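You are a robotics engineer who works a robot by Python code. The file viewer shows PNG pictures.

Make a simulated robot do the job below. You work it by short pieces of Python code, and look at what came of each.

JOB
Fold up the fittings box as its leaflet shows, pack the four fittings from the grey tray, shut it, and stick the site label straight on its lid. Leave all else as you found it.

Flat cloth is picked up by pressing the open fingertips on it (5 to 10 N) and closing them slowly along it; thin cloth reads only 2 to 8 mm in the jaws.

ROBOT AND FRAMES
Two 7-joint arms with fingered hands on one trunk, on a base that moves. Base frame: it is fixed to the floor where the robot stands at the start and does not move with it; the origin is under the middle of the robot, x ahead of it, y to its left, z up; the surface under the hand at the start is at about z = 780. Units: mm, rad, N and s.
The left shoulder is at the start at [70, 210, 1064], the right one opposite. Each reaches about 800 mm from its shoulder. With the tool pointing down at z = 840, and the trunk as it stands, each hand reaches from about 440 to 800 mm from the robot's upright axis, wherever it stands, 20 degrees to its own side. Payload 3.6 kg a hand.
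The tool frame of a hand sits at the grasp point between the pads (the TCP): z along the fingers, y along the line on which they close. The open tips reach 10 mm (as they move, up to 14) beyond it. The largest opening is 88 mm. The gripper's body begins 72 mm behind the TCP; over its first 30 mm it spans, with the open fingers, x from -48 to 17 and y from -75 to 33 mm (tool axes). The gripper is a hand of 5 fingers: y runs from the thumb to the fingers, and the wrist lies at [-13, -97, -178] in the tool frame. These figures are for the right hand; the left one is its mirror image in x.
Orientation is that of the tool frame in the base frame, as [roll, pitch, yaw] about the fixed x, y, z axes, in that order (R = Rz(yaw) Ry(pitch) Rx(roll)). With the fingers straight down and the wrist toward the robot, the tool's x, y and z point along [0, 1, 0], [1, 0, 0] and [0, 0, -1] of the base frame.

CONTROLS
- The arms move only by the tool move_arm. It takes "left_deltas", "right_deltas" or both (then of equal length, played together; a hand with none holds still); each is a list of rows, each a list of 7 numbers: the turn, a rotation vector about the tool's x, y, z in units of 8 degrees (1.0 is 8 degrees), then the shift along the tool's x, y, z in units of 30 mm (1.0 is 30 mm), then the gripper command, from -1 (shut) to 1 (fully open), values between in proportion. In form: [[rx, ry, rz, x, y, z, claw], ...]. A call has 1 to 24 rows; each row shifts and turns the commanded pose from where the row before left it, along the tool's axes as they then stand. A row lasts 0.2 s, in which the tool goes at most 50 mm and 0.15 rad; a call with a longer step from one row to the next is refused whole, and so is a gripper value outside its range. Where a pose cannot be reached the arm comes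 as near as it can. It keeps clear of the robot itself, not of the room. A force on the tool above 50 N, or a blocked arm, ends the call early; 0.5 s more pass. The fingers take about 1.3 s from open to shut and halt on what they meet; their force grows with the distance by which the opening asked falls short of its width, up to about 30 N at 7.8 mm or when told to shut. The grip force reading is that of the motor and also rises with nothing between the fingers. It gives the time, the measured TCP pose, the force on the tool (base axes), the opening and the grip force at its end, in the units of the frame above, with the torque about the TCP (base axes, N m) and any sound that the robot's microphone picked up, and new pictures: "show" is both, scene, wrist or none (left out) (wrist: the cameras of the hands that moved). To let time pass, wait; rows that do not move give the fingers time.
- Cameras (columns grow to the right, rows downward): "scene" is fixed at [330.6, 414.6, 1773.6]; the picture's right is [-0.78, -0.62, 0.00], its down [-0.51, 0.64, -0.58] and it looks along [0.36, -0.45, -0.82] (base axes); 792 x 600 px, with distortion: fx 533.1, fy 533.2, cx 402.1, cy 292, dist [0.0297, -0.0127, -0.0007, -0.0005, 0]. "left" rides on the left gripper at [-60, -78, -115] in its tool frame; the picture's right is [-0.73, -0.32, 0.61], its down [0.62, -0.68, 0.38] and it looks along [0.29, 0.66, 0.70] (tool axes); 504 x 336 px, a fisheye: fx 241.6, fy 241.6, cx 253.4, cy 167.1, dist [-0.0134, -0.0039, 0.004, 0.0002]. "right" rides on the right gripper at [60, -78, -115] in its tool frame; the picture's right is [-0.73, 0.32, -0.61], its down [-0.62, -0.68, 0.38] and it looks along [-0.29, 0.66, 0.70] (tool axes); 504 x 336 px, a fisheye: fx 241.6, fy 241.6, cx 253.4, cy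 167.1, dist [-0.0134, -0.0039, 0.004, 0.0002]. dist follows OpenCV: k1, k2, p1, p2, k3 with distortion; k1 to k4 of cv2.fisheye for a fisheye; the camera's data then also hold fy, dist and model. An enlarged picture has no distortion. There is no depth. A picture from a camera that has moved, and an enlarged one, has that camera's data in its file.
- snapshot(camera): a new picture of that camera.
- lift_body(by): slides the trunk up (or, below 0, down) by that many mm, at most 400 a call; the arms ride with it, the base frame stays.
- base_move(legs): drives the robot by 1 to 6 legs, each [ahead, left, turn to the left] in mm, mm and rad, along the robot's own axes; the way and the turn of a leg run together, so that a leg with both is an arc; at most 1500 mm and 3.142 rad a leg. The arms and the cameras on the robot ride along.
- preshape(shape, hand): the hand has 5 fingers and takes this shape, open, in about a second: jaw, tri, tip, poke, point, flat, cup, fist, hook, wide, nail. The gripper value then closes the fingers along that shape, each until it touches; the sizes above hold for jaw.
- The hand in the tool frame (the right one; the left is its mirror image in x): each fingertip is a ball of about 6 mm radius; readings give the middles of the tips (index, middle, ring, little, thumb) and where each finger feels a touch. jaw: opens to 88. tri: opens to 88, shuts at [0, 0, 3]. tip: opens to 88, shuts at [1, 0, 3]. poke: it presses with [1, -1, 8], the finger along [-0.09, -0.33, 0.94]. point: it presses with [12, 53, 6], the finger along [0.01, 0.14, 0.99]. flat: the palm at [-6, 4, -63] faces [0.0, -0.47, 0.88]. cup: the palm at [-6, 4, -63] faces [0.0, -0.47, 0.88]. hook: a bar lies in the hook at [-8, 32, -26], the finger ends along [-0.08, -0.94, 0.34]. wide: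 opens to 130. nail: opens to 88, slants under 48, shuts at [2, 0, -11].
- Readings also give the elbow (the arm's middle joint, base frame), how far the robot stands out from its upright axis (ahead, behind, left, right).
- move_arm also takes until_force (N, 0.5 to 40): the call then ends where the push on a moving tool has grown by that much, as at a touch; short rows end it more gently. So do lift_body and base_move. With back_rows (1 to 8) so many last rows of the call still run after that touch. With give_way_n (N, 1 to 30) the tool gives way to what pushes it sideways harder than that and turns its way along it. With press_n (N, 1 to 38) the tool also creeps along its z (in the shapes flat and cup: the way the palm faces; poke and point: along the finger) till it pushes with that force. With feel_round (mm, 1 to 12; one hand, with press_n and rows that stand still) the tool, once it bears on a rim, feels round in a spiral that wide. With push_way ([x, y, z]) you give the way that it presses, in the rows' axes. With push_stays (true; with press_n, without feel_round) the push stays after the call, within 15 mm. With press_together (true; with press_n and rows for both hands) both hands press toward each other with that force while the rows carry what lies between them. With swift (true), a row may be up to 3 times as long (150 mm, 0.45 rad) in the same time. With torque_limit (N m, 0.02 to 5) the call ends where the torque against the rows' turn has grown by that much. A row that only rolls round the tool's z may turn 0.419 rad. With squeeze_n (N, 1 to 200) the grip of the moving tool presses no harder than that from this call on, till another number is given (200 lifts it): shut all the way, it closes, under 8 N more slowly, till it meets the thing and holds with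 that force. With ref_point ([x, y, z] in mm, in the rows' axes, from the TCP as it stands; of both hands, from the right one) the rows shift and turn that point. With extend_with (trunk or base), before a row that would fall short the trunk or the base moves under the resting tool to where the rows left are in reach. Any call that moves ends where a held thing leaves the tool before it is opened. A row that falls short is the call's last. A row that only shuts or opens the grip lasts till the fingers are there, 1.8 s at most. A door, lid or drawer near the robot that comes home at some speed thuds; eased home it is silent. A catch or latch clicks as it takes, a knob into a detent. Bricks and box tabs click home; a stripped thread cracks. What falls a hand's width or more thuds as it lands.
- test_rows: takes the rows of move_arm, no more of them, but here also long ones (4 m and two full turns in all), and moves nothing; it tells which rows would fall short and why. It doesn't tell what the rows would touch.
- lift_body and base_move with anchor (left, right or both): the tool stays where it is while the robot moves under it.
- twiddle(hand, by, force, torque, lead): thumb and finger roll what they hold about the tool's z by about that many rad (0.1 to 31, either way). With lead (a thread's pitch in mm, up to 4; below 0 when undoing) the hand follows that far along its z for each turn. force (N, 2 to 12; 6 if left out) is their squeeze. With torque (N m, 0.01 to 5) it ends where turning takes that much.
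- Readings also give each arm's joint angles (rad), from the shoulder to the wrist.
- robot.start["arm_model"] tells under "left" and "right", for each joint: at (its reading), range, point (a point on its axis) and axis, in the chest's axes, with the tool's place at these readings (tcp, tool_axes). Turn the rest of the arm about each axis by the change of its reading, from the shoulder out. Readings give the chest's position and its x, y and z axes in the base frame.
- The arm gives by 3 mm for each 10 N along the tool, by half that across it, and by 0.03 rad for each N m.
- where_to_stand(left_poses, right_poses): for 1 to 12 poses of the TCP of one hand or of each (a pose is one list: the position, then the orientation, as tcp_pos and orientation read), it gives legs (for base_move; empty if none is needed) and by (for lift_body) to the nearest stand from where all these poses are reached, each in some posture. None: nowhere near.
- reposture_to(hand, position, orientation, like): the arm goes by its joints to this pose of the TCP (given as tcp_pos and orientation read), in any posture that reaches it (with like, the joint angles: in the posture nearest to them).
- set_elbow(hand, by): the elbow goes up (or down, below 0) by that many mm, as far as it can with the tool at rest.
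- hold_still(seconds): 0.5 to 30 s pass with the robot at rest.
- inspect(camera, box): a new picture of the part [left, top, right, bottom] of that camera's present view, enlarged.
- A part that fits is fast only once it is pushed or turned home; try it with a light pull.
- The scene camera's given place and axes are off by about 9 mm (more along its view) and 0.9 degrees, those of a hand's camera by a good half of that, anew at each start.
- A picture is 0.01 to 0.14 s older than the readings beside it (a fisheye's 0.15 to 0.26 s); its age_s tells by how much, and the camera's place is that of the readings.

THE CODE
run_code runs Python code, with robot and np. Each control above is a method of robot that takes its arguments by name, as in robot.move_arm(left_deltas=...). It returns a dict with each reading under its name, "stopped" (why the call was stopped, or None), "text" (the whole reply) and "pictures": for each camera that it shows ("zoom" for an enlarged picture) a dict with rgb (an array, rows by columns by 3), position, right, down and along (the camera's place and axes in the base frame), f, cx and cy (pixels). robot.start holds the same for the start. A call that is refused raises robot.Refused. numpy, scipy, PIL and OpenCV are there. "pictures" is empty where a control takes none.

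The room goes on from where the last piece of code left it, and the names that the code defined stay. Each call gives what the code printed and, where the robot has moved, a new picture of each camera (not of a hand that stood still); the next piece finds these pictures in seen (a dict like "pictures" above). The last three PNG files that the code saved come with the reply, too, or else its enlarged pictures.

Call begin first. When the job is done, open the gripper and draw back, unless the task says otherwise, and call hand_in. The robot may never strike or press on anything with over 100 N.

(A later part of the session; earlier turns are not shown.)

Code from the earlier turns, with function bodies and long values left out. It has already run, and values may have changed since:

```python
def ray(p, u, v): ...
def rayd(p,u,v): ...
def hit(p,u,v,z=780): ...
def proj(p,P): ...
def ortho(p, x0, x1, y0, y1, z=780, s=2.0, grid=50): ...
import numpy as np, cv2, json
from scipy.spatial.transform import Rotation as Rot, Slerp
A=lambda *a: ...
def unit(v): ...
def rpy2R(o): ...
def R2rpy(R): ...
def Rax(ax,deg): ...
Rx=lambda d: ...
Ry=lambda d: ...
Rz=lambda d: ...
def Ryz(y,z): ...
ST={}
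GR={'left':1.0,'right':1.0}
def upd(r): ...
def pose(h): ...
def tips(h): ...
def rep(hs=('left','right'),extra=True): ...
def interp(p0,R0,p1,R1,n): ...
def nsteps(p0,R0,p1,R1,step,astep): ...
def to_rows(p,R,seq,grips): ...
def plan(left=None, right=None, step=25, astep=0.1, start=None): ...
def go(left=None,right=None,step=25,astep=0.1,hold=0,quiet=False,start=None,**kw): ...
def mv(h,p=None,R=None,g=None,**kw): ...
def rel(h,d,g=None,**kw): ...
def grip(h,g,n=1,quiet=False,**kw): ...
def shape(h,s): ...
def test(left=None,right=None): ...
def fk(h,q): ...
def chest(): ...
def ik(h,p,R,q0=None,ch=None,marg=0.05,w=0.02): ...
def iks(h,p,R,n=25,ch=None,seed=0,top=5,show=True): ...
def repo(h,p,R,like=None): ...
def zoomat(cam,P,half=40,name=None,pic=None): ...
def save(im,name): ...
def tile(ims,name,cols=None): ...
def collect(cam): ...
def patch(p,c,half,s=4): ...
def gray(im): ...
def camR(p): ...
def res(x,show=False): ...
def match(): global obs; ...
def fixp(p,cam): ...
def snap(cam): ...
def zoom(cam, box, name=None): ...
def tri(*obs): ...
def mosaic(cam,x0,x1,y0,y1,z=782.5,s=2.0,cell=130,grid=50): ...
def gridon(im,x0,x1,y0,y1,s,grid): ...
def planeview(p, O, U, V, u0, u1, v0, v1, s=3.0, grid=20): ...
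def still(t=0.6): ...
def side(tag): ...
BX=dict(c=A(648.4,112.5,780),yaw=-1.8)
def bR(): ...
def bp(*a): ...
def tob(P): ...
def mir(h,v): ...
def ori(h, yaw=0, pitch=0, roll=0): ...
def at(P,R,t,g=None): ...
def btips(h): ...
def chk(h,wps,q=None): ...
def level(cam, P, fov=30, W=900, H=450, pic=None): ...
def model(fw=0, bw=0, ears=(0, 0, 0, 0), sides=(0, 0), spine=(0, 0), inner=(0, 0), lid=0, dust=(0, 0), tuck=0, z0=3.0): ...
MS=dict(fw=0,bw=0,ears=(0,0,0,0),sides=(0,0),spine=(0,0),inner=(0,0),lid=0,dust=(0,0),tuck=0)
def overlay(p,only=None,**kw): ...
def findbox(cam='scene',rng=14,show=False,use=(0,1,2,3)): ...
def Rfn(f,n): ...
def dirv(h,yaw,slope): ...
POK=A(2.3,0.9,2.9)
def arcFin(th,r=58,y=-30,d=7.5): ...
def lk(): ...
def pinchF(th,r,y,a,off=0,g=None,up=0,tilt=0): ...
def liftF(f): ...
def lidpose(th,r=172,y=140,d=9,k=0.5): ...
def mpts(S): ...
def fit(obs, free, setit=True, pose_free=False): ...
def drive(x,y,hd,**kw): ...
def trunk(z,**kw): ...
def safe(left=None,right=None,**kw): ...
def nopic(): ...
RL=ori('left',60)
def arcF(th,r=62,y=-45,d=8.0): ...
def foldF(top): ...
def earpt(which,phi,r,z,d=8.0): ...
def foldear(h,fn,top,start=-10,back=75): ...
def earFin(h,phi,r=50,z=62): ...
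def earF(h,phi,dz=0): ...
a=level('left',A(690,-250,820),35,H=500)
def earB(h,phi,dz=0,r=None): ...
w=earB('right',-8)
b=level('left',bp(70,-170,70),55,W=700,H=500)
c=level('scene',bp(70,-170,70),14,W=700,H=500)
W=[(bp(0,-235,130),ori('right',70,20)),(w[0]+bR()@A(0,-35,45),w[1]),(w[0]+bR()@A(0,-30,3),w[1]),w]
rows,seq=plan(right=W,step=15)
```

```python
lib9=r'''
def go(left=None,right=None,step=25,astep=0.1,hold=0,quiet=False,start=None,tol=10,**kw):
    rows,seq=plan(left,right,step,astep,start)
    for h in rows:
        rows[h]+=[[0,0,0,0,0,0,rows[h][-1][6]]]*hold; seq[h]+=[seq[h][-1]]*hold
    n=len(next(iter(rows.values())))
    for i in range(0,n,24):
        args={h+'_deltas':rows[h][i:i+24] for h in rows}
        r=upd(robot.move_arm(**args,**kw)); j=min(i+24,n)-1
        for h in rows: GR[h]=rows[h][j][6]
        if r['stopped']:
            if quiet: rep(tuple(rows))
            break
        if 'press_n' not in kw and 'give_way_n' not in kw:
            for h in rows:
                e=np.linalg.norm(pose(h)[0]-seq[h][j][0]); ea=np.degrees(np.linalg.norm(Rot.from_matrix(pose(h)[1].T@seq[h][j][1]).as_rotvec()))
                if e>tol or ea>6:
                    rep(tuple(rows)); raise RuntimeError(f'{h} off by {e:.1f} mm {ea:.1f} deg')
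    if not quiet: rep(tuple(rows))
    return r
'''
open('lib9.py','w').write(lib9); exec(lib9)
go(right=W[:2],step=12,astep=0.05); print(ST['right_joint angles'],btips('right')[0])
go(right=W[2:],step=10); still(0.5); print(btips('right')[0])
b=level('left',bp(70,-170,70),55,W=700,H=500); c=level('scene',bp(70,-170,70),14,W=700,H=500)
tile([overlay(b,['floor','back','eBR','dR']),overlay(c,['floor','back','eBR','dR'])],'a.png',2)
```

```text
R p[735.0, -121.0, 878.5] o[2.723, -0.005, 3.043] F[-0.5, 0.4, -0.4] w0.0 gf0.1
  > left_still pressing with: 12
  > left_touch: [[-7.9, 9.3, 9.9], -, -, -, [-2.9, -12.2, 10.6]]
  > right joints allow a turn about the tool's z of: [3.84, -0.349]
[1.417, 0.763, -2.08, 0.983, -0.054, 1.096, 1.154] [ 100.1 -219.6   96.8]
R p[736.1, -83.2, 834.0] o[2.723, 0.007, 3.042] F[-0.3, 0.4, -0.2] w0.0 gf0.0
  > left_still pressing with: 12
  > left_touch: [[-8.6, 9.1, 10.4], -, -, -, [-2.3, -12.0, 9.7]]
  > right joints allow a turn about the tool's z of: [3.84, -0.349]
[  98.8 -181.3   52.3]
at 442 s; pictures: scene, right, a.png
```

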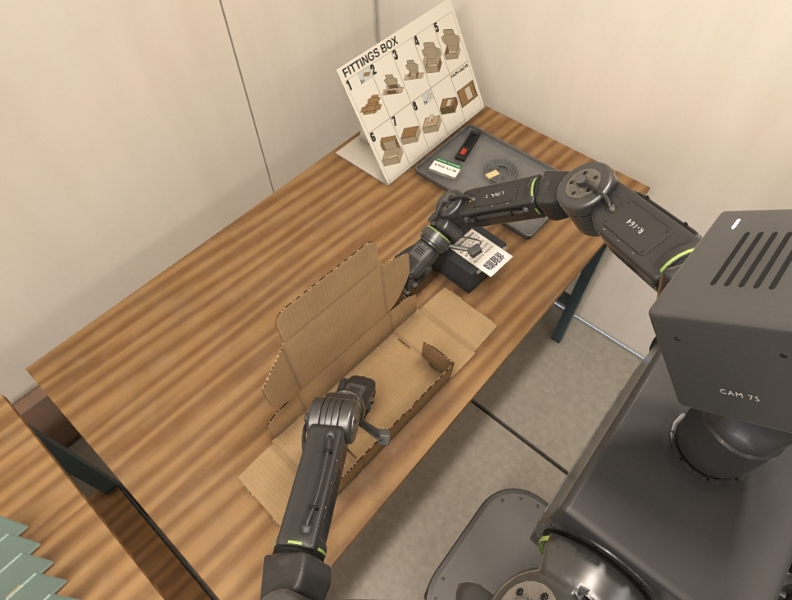

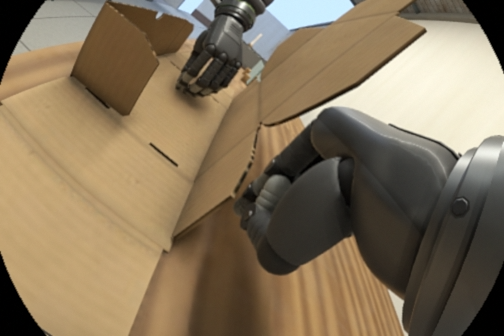

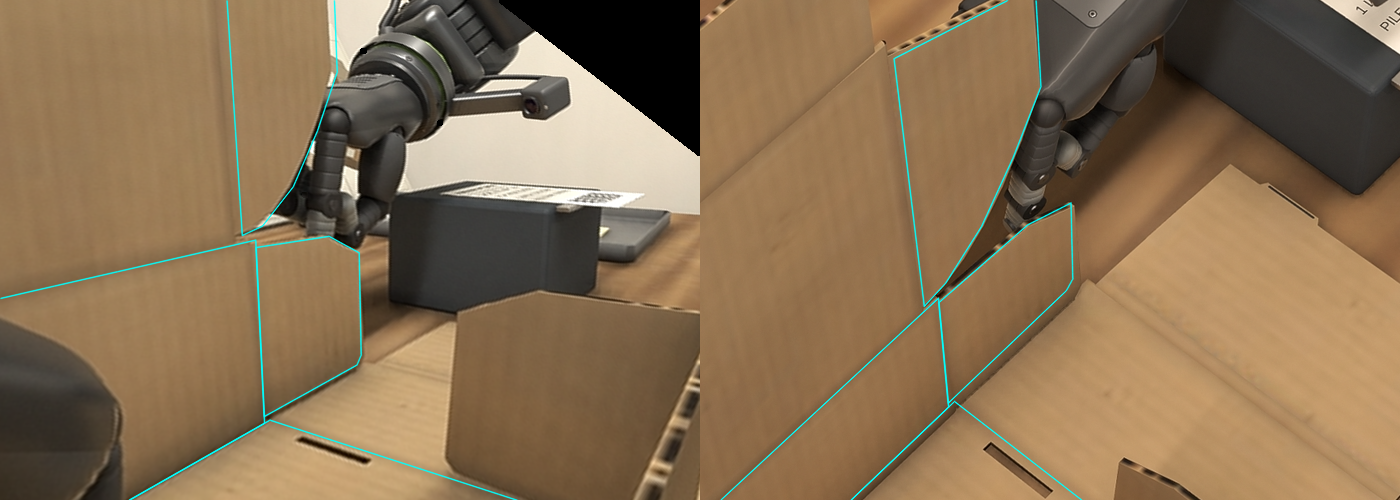

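```python
def earB(h,phi,dz=0):
    f=min(max(phi,0),130)/130
    return at(earpt('B'+h[0].upper(),phi,60+4*f,54-6*f+dz,8),ori(h,88-11*f,24+6*f),mir(h,POK))
ims=[]
for ts in((0,15,30,45),(60,75,90),(105,118,129)):
    safe(right=[earB('right',t) for t in ts],step=6,quiet=True); still(0.6); print(ts[-1],ST['right_mean force'],ST.get('right_touch'),btips('right')[0])
    ims.append(overlay(level('left',bp(45,-130,60),55,W=600,H=400),['floor','back','eBR','dR','eFR'],ears=[0,89.5,0,ts[-1]]))
go(right=[earB('right',t,-(130-t)*0.12) for t in(115,100,85,70)],step=8,quiet=True); still(0.8)
MS.update(ears=[0,89.5,0,90]); findbox('left')
b=level('left',bp(45,-130,60),55,W=600,H=400); c=level('scene',bp(20,-120,50),14,W=600,H=400); a=level('right',bp(70,-90,150),70,W=600,H=400)
tile(ims+[overlay(b,['floor','back','eBR','dR','eFR']),overlay(c,['floor','back','eBR','dR','eFR']),overlay(a,['back','lid','tuck','dR'])],'a.png',2)
```

```text
45 [3.16, -4.55, 1.18] [[6.2, 0.1, 3.5], None, None, None, None] [  43.8 -172.6   52. ]
90 [0.96, -5.44, -1.53] [[5.1, 4.9, 6.6], [-1.8, 27.9, -50.1], None, None, None] [  17.8 -129.7   49.5]
129 [0.61, -6.83, -2.17] [[8.4, 8.2, -11.6], None, None, None, None] [ 28.6 -84.   48.1]
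slots found []
at 456 s; pictures: scene, right, a.png
```

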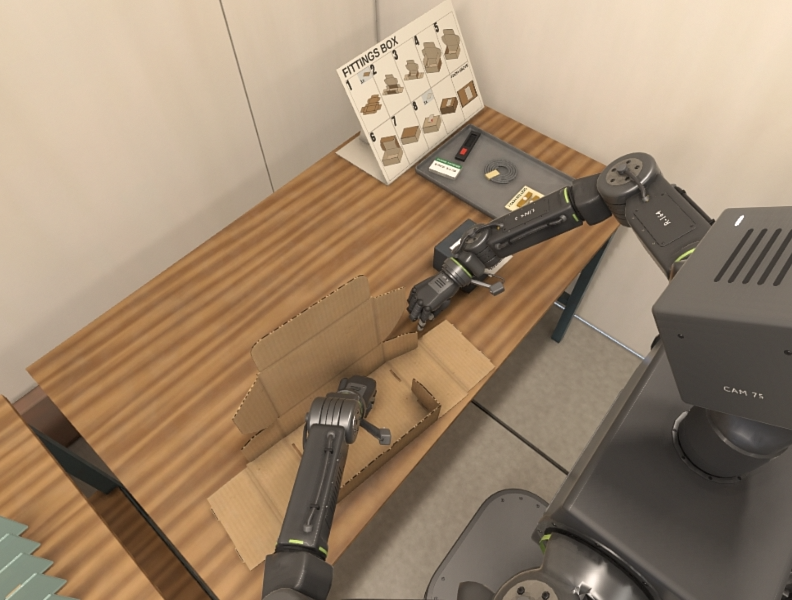

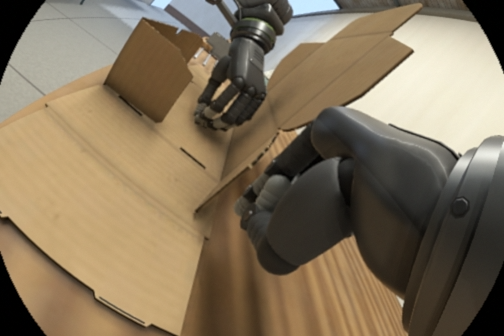

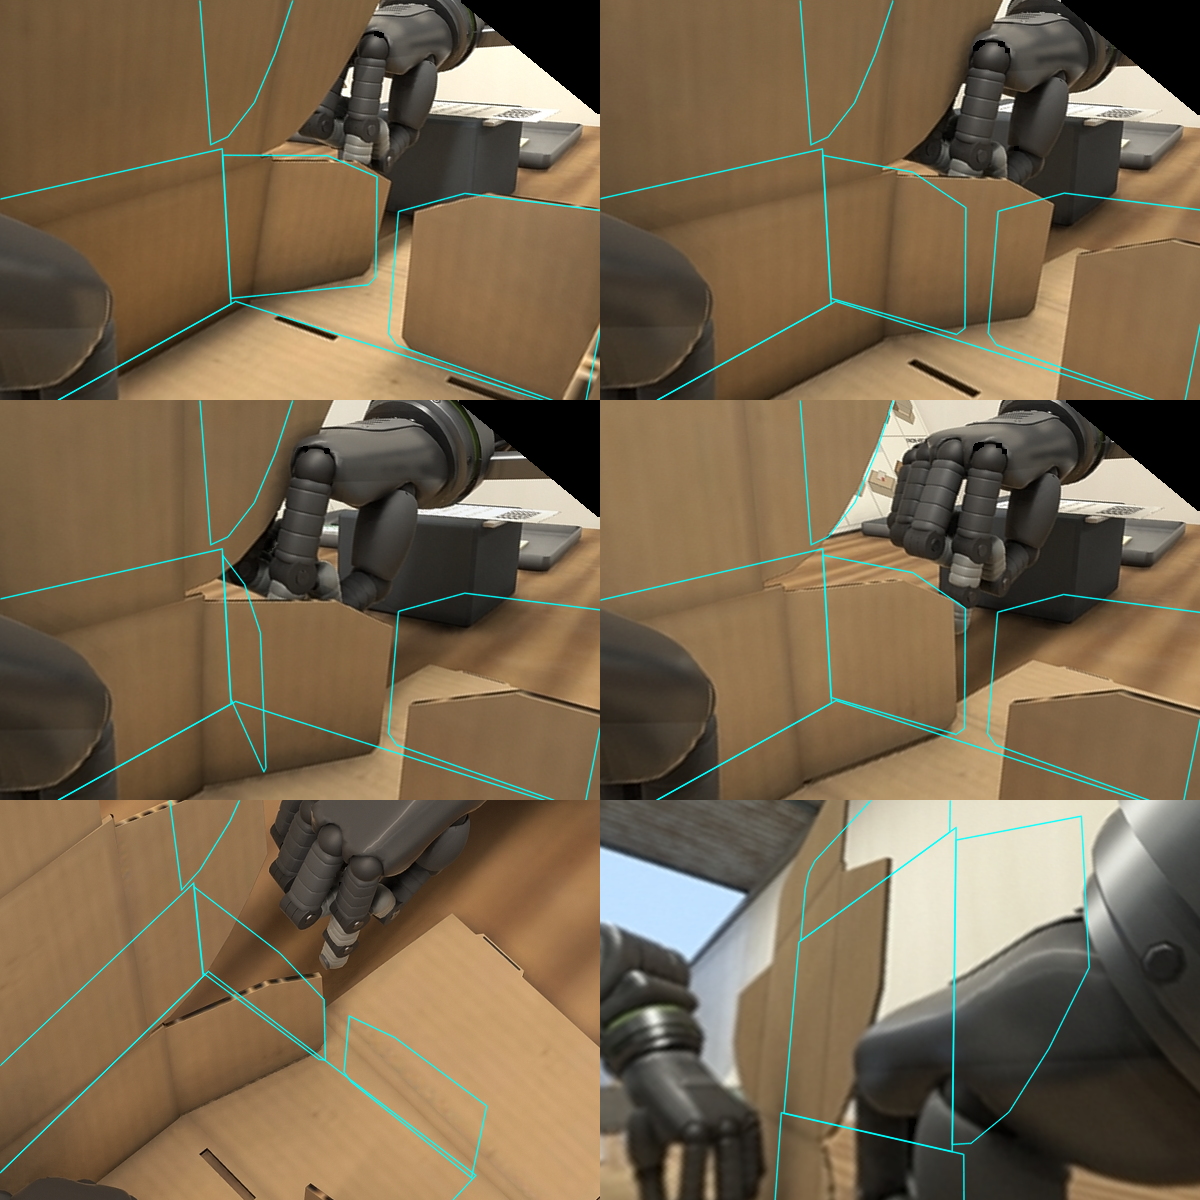

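```python
p=snap('right'); print(np.round(tob(hit(p,193,159,783)),1),np.round(tob(hit(p,129,104,783)),1))
a1=hit(p,193,159,783); a2=hit(p,129,104,783); d=a1-a2; yaw=np.degrees(np.arctan2(d[1],d[0])); BX['yaw']=yaw; BX['c']=(a1+a2)/2+Rz(yaw)@A(0,117.3,-3); print(BX)
findbox('right',rng=18); findbox('right'); findbox('left')
MS.update(ears=[0,89.5,0,25])
b=level('right',bp(65,-160,15),35,W=800,H=500); c=level('scene',bp(0,0,60),36,W=800,H=600); a=level('left',bp(65,-160,30),35,W=800,H=500)
tile([overlay(b,['back','eBR','sR']),overlay(a,['back','eBR','sR']),overlay(c)],'a.png',2); print(btips('left'))
```

```text
[  4.6 -55.4   3. ] [-80.4 -43.2   3. ]
{'c': array([630.7, 174.8, 780. ]), 'yaw': np.float64(-11.90422935673484)}
box [628.8 175.1 780. ] -10.53 n 2 err 0.4
box [628.8 175.1 780. ] -10.53 n 2 err 0.2
box [629.3 177.6 780. ] -10.86 n 2 err 0.6
[[ 22.2 -37.2  10. ]
 [ 34.5 -27.3  10.3]
 [ 45.4 -20.   11.4]
 [ 56.4 -14.8  21.4]
 [ 17.3 -20.9  10.8]]
at 456 s; pictures: a.png
```

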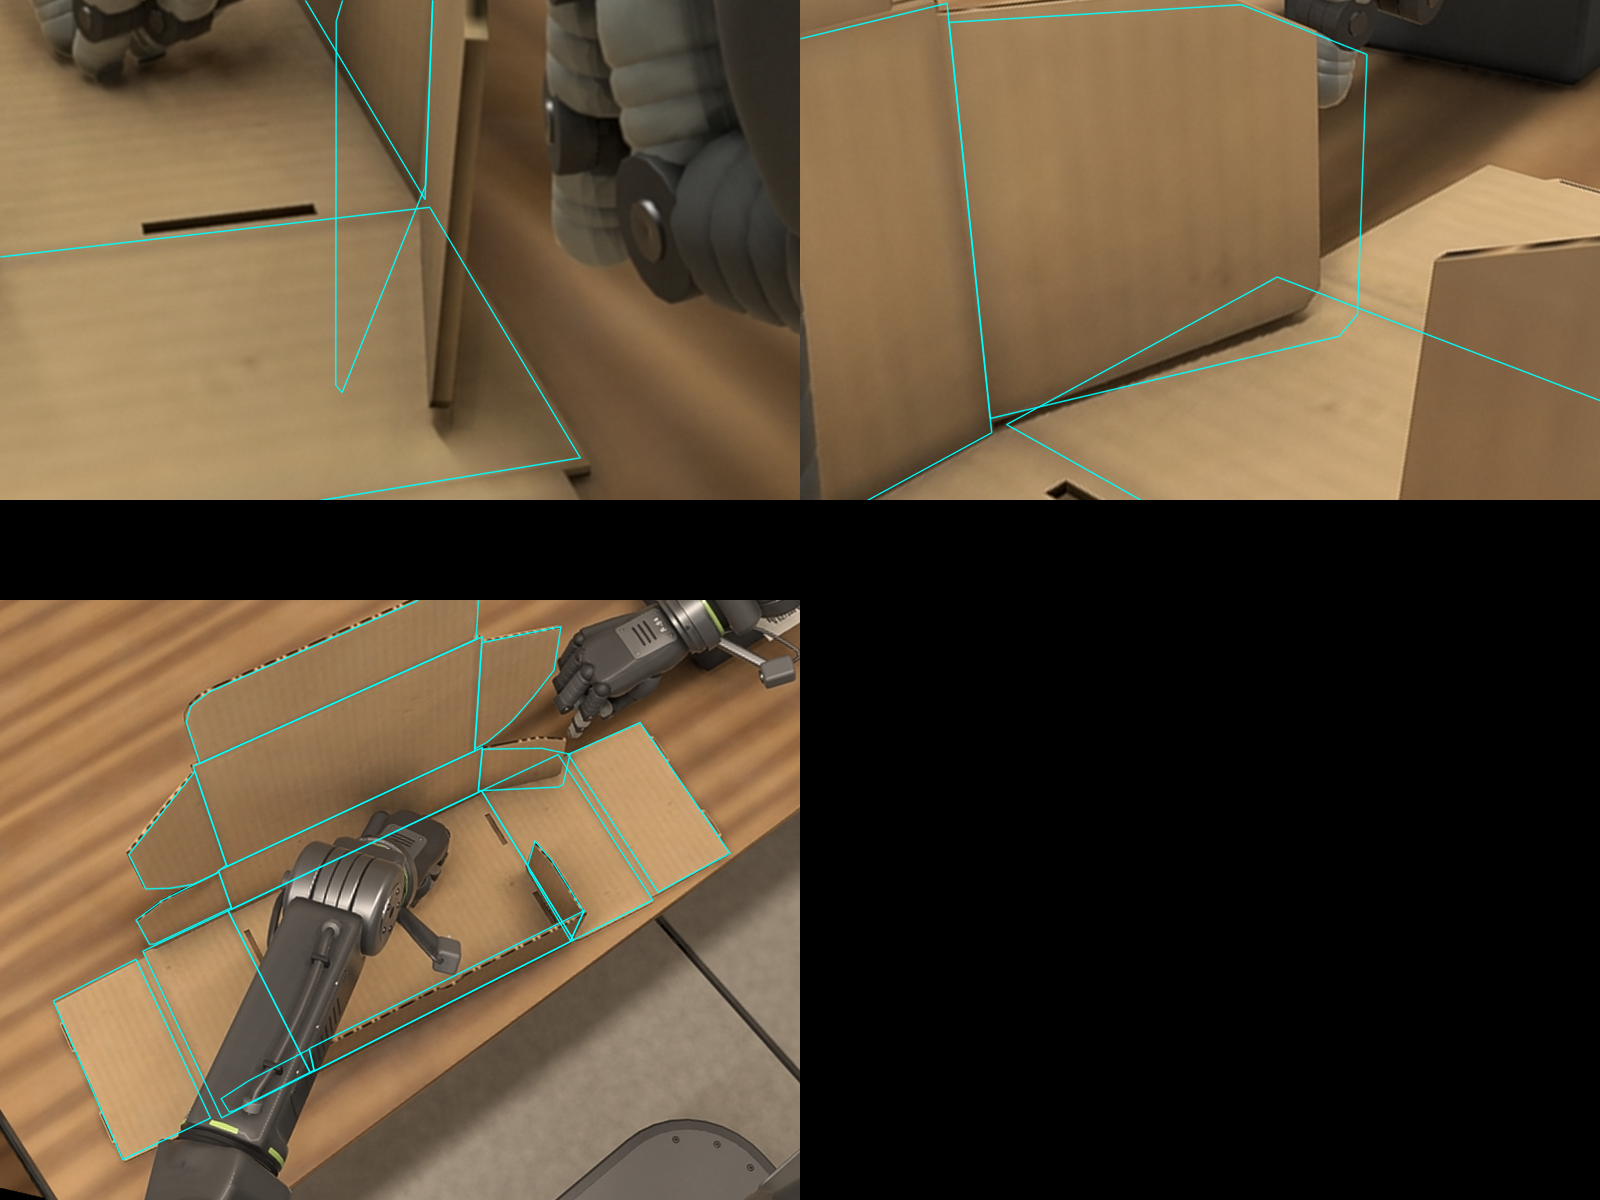

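```python
MS.update(ears=[0,89.5,0,15])
rel('left',(0,0,14),step=7,quiet=True)
RL=ori('left',58)
go(left=[(bp(-5,25,28),RL),(bp(-5,25,14),RL)],step=10,quiet=True)
grip('left',-0.9,n=7,press_n=18,push_stays=True,quiet=True); still(0.5); findbox('left')
def earB(h,phi,dz=0):
    f=min(max(phi,0),130)/130
    z=np.interp(phi,[0,50,90,130],[28,33,50,47]); ro=np.interp(phi,[0,50,90],[22,22,0])
    return at(earpt('B'+h[0].upper(),phi,60+4*f,z+dz,8),ori(h,88-11*f,22+8*f,ro),mir(h,POK))
w=earB('right',2)
for t in(2,50):
    p_,R_,_=earB('right',t); print('cam',p_+R_@A(60,-78,-115),'flange',p_+R_@A(-13,-60,-120),'wrist',p_+R_@A(-13,-97,-178))
p_,R_=pose('right')
safe(right=[(p_+A(0,-5,15),R_),(w[0]+bR()@A(0,-30,35),w[1]),(w[0]+bR()@A(0,-25,0),w[1]),w],step=10,astep=0.07); still(0.5); print(btips('right')[0])
ims=[]
for ts in((15,30),(40,50)):
    r=go(right=[earB('right',t) for t in ts],step=4,quiet=True,until_force=3); still(0.6); print(ts[-1],ST['right_mean force'],ST.get('right_touch'),btips('right')[0])
    ims.append(overlay(level('left',bp(45,-130,60),55,W=600,H=400),['floor','back','eBR','dR','eFR'],ears=[0,89.5,0,ts[-1]]))
    if r['stopped']: break
tile(ims,'a.png',2)
```

```text
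box [630.  177.9 780. ] -10.86 n 2 err 0.4
cam [ 645.1 -133.2  899.8] flange [ 718.6 -124.3  885.5] wrist [ 727.4 -182.4  921.4]
cam [ 591.3 -111.3  898.1] flange [ 665.4 -107.   885.2] wrist [ 669.6 -167.2  918.2]
R p[684.6, -18.5, 809.7] o[2.725, -0.353, 3.064] F[0.3, -0.6, 0.1] w0.0 gf0.1
  > left_still pressing with: 18
  > left_touch: [[-8.1, 9.3, 9.2], -, -, -, [-3.3, -10.7, 9.4]]
  > right joints allow a turn about the tool's z of: [1.222, -0.175]
[  87.1 -180.9   28.7]
30 [0.48, -0.52, -0.12] [[3.5, 3.0, 8.4], None, None, None, None] [  57.7 -176.9   30.7]
50 [0.0, -1.06, -0.03] [[4.3, 4.1, 9.3], None, None, None, None] [  40.  -167.7   33.3]
at 471 s; pictures: scene, right, left, a.png
```

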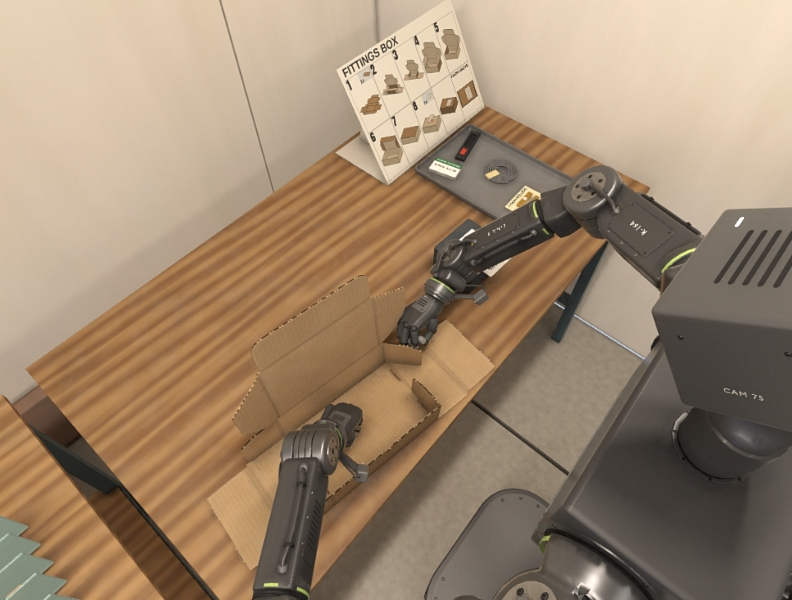

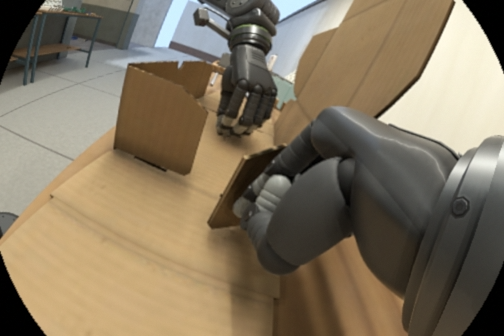

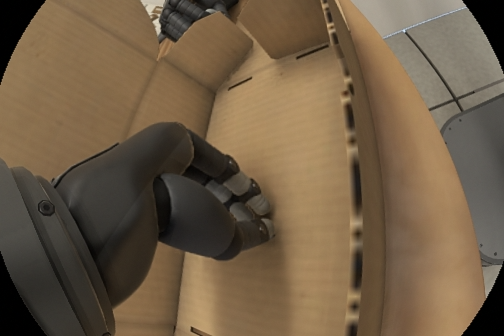

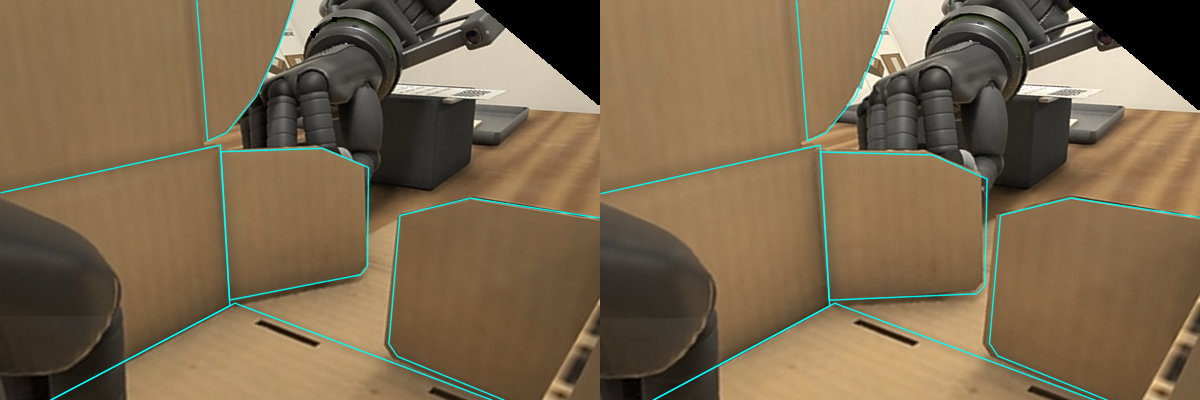

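```python
ims=[]
for ts in((62,75,90),(105,118,129)):
    r=go(right=[earB('right',t) for t in ts],step=4,quiet=True,until_force=3); still(0.6); print(ts[-1],ST['right_mean force'],ST.get('right_touch'),btips('right')[0])
    ims.append(overlay(level('left',bp(45,-130,60),55,W=600,H=400),['floor','back','eBR','dR','eFR'],ears=[0,89.5,0,ts[-1]]))
    if r['stopped']: break
if not r['stopped']:
    R_=pose('right')[1]
    go(right=[at(earpt('BR',t,64,47-(130-t)*0.1),R_,POK) for t in(115,100,85,70)],step=8,quiet=True); still(0.8)
    MS.update(ears=[0,89.5,0,90]); findbox('left')
    b=level('left',bp(45,-130,60),55,W=600,H=400); c=level('scene',bp(20,-120,50),14,W=600,H=400)
    ims+=[overlay(b,['floor','back','eBR','dR','eFR']),overlay(c,['floor','back','eBR','dR','eFR'])]
tile(ims,'a.png',2)
```

```text
90 [0.49, -0.9, 0.11] [[4.7, 6.5, 3.1], None, None, None, None] [  19.9 -129.6   48.4]
129 [-0.08, -0.95, 1.01] [[-2.8, 2.2, 8.5], [-10.3, 13.6, -21.3], [-25.2, 12.2, -23.9], None, None] [ 24.9 -86.5  46.9]
box [630.6 179.2 780. ] -10.69 n 2 err 0.1
at 482 s; pictures: scene, right, a.png
```

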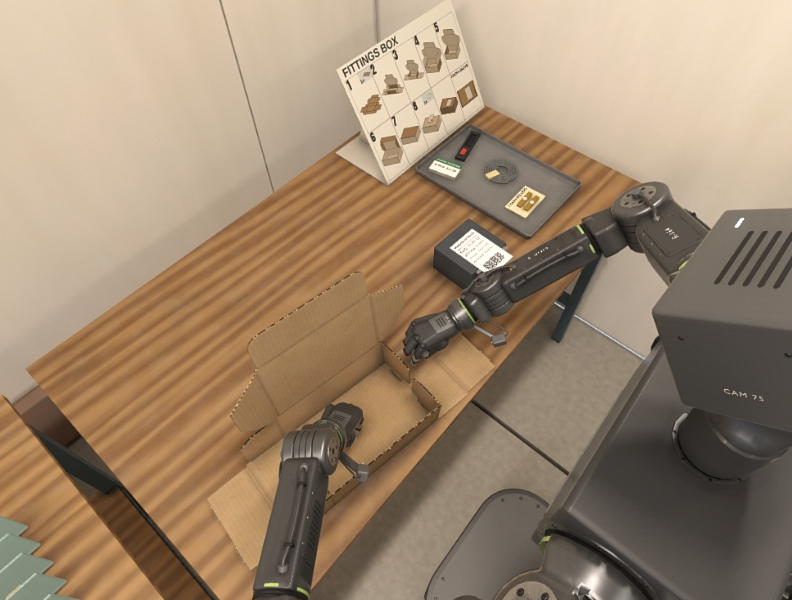

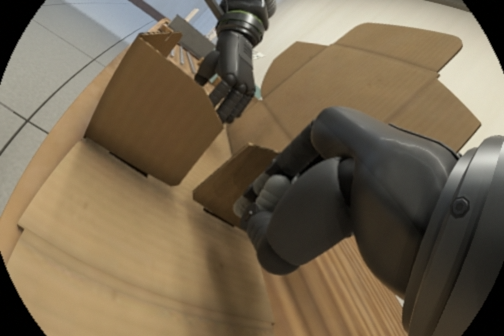

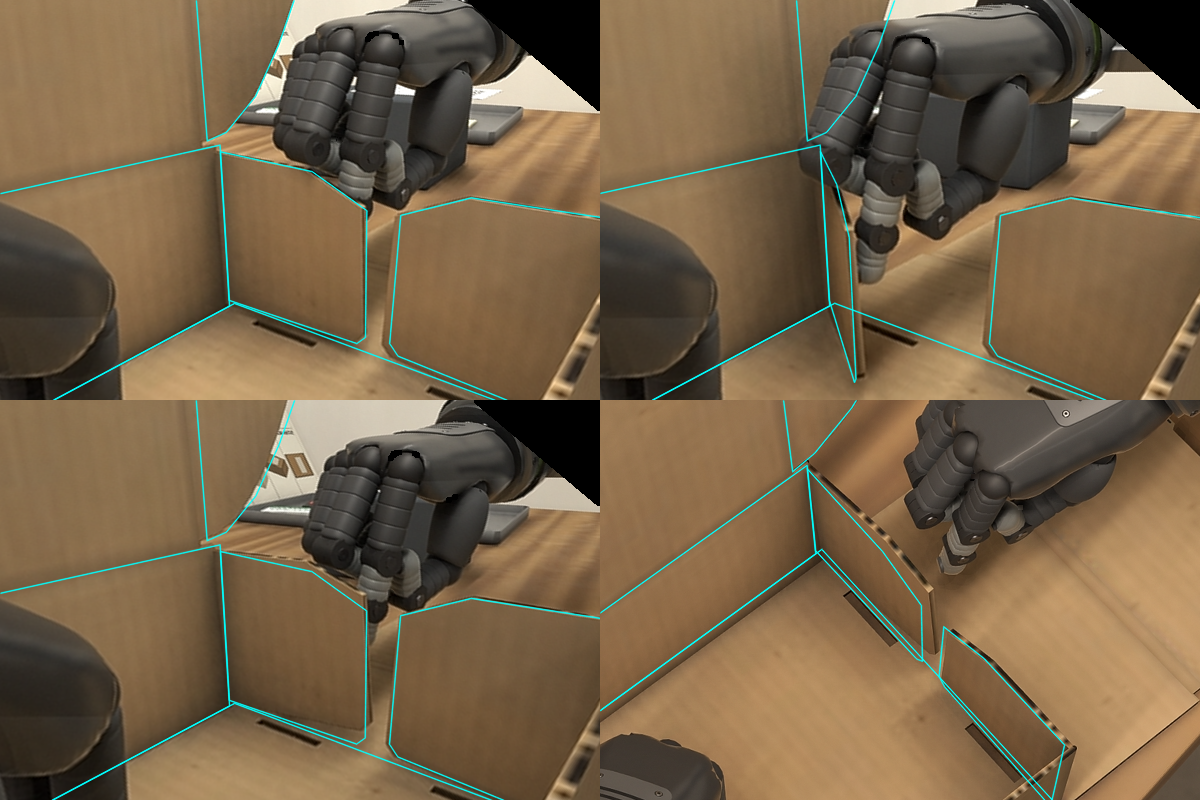

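```python
R_=ori('right',73,30)
r=go(right=[at(earpt('BR',t,65,z),R_,POK) for t,z in((80,52),(100,51),(118,49),(137,47))],step=4,quiet=True,until_force=3.5); still(0.6); print(ST['right_mean force'],ST.get('right_touch'),btips('right')[0])
go(right=[at(earpt('BR',t,65,47-(137-t)*0.1),R_,POK) for t in(120,100,85,70)],step=8,quiet=True)
p_,R_=pose('right'); go(right=[(p_+bR()@A(-5,-25,15),R_),(p_+bR()@A(-40,-45,80),R_)],step=12,quiet=True); still(0.6); findbox('left')
b=level('left',bp(20,-130,50),55,W=700,H=500); c=level('scene',bp(10,-120,50),14,W=700,H=500); a=level('right',bp(10,-120,40),50,W=700,H=500)
tile([overlay(b,['floor','back','eBR','dR','eFR']),overlay(c,['floor','back','eBR','dR','eFR']),overlay(a,['floor','back','eBR','dR','eFR','front'])],'a.png',2)
```

```text
[-0.98, -0.79, 1.35] [None, None, [-25.3, 10.8, -24.2], None, None] [ 29.7 -78.   49.3]
box [629.8 176.8 780. ] -11.03 n 2 err 0.5
at 494 s; pictures: scene, right, a.png
```

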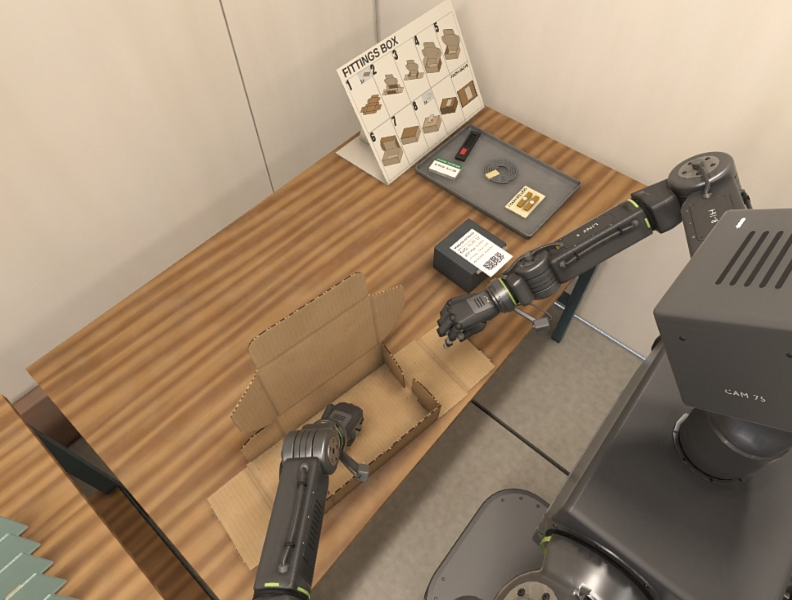

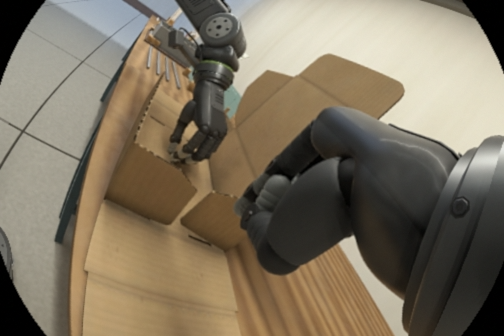

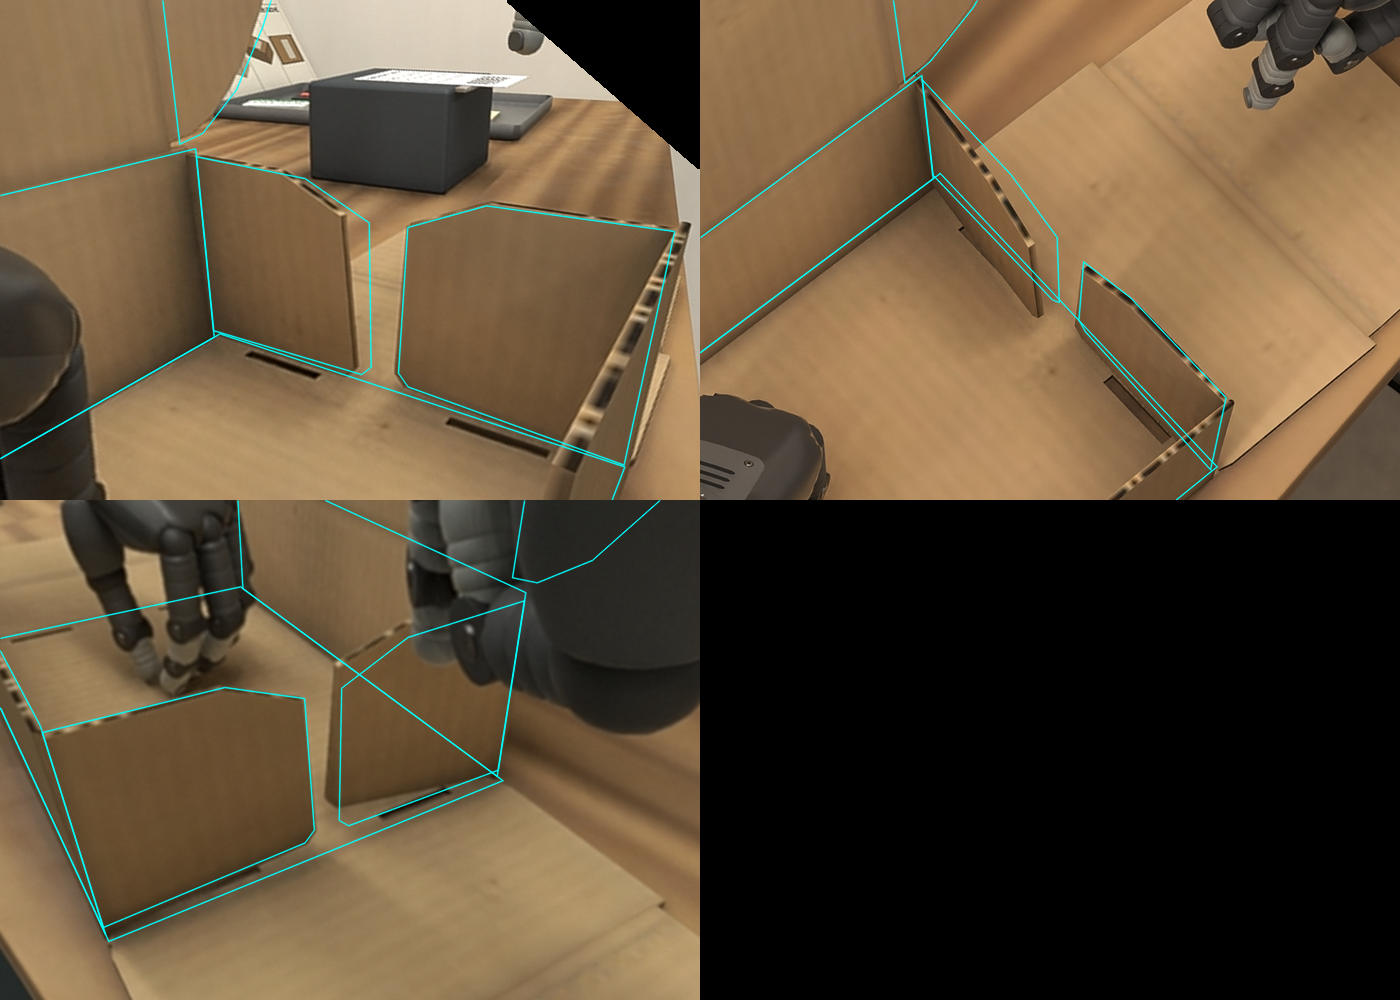

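```python
MS.update(ears=[0,89.5,0,98],bw=86.5)
go(left=[(bp(-8,25,60),RL),(bp(-40,60,170),ori('left',40))],right=[(bp(-30,-215,130),ori('right',55,15)),(bp(-50,-220,180),ori('right',35))],step=15,astep=0.06,quiet=True)
c_=bp(-460,0,0); drive(c_[0],c_[1],BX['yaw']); shape('left','poke'); shape('right','jaw'); still(0.6); rep(extra=False); print(ST['left_joint angles'],ST['right_joint angles'])
findbox('left'); findbox('right')
c=level('scene',bp(30,60,130),34,W=800,H=600); b=level('left',bp(70,130,130),75,W=800,H=600)
tile([overlay(c),overlay(b)],'a.png',2)
```

```text
L p[612.7, 225.1, 887.1] o[3.136, 0.002, 0.523] F[0.4, 0.4, 0.0] w4.1 gf0.0
R p[551.3, -29.8, 932.4] o[2.997, -0.014, 2.182] F[-0.7, -0.2, -0.1] w0.0 gf0.0
  > right hand out of reach, approached as far as the arm can: row 11 (row 11: joint 4 at its end (1 is at the shoulder); short by 4.0 mm and 0.017 rad)
  > left joints allow a turn about the tool's z of: [2.967, -0.873]
  > right joints allow a turn about the tool's z of: [0.0, -0.524]
Traceback (most recent call last):
  File "code66", line 2, in <module>
    go(left=[(bp(-8,25,60),RL),(bp(-40,60,170),ori('left',40))],right=[(bp(-30,-215,130),ori('right',55,15)),(bp(-50,-220,180),ori('right',35))],step=15,astep=0.06,quiet=True)
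    ~~^^^^^^^^^^^^^^^^^^^^^^^^^^^^^^^^^^^^^^^^^^^^^^^^^^^^^^^^^^^^^^^^^^^^^^^^^^^^^^^^^^^^^^^^^^^^^^^^^^^^^^^^^^^^^^^^^^^^^^^^^^^^^^^^^^^^^^^^^^^^^^^^^^^^^^^^^^^^^^^^^^^^^^^^^
RuntimeError: left off by 66.4 mm 9.0 deg
at 496 s; pictures: scene, right, left
```

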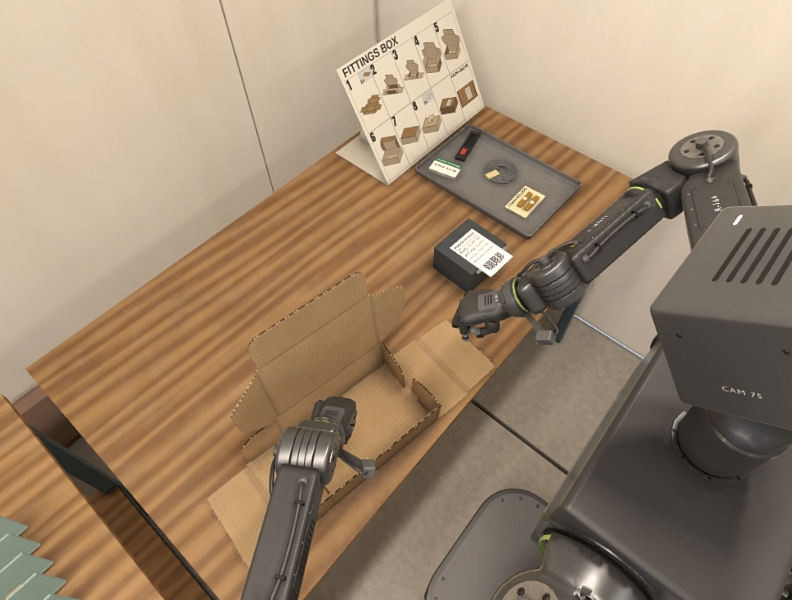

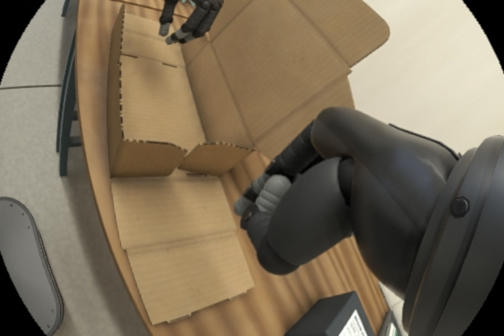

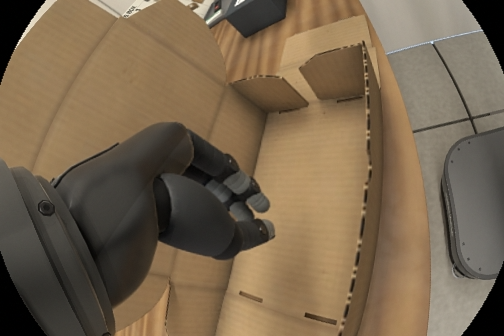

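```python
trunk(1250)
go(left=[(bp(-40,20,180),ori('left',40))],step=15,quiet=True)
c_=bp(-460,0,0); drive(c_[0],c_[1],BX['yaw']); shape('left','poke'); shape('right','jaw'); still(0.6); rep(extra=False); print(ST['left_joint angles'],ST['right_joint angles'])
findbox('left'); findbox('right')
c=level('scene',bp(30,60,130),34,W=800,H=600); b=level('left',bp(70,130,130),75,W=800,H=600)
tile([overlay(c),overlay(b)],'a.png',2)
```

```text
chest [178.2, 108.6, 1246.1] None
base [176.4, 261.5, -0.195] None
L p[604.9, 272.9, 960.0] o[3.14, 0.003, 0.486] F[-0.3, 0.5, 0.2] w0.1 gf0.0
R p[518.3, 52.3, 973.7] o[2.997, -0.014, 1.98] F[-1.0, 0.4, 0.2] w81.8 gf0.1
[0.871, 0.93, -1.169, 2.232, 0.929, -1.052, 0.36] [1.412, 1.218, -1.909, 2.519, 0.431, -0.833, 1.105]
box [630.3 179.3 780. ] -10.53 n 3 err 0.4
slots found [(array([ 42. , 117.3]), array([ 40.2, 114.8]), 0.964518666267395)]
at 509 s; pictures: scene, right, left, a.png
```

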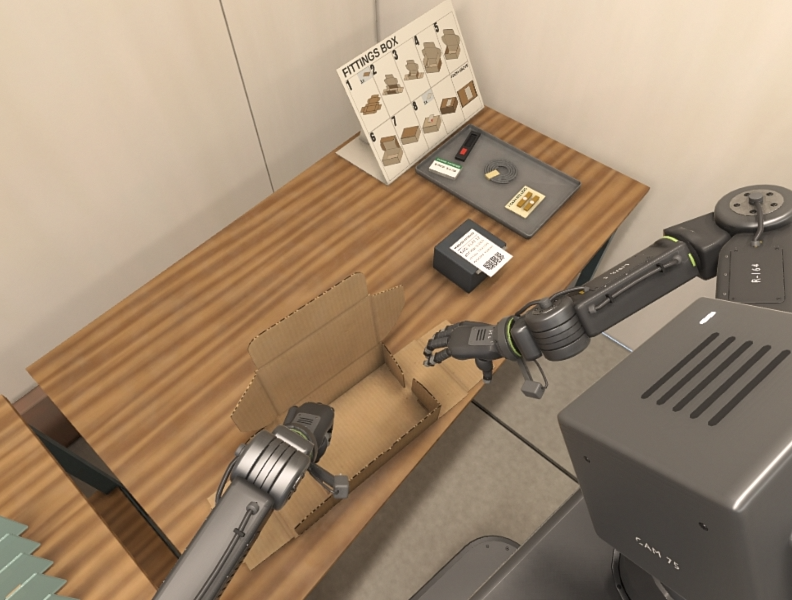

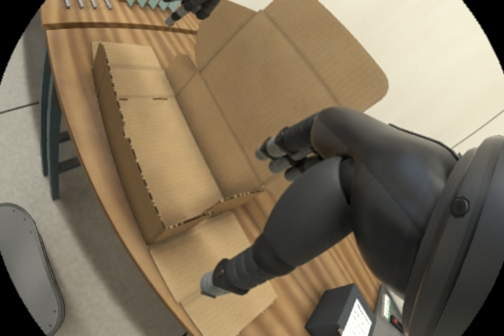

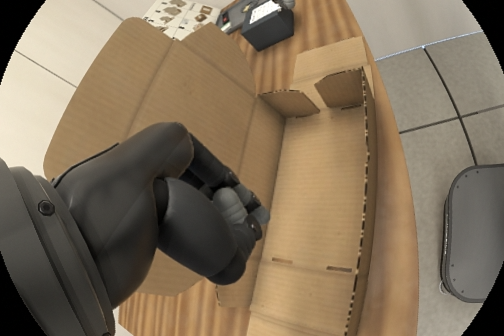

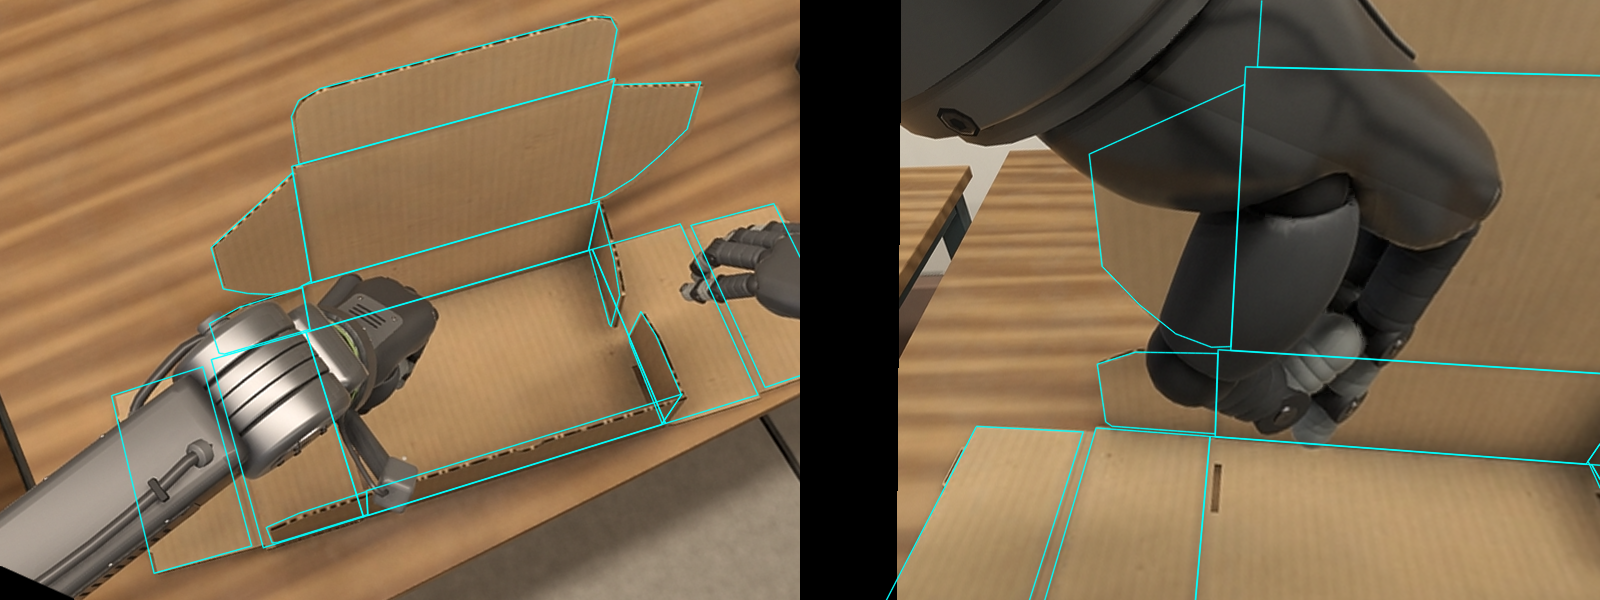

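```python
def frame(name,**kw):
    F=model(**{**MS,**kw})[1][name]; return BX['c']+bR()@F[:3,3], bR()@F[:3,:3]
def onp(name,u,v,n=0,**kw):
    o,R=frame(name,**kw); return o+R@A(u,v,n)
o_,Rt=frame('tuck')
Pp=onp('tuck',52,45,-1.4); Rp=Ryz(-Rt[:,2],-Rt[:,0]); print(tob(Pp))
RLp=ori('left',5,52); POKL=mir('left',POK)
def dustpush(a,off=0): return at(onp('dL',56,-95,6.5+off,dust=[a,0]),RLp,POKL)
print(tob(dustpush(20)[0]))
safe(left=[at(bp(-30,150,180),ori('left',20,30),POKL),dustpush(20,25)],step=20,quiet=True)
safe(right=[(bp(0,-80,280),ori('right',15),0.2),(bp(40,20,345),Rp),(Pp+A(0,0,50),Rp),(Pp,Rp)],step=20,quiet=True); still(0.5)
print(btips('right'),btips('left')[0])
c=level('scene',bp(90,80,240),22,W=800,H=600); b=level('right',Pp,70,W=800,H=600)
tile([overlay(c),overlay(b)],'a.png',2)
```

```text
[102.5  45.  288.1]
[ 64.4 165.9 178.6]
[[133.2  51.2 281.9]
 [133.1  37.1 281.9]
 [134.2  23.4 285.9]
 [136.7  11.  295.9]
 [ 68.4  46.8 287.7]] [ 44.  156.1 176.6]
at 521 s; pictures: scene, right, left, a.png
```

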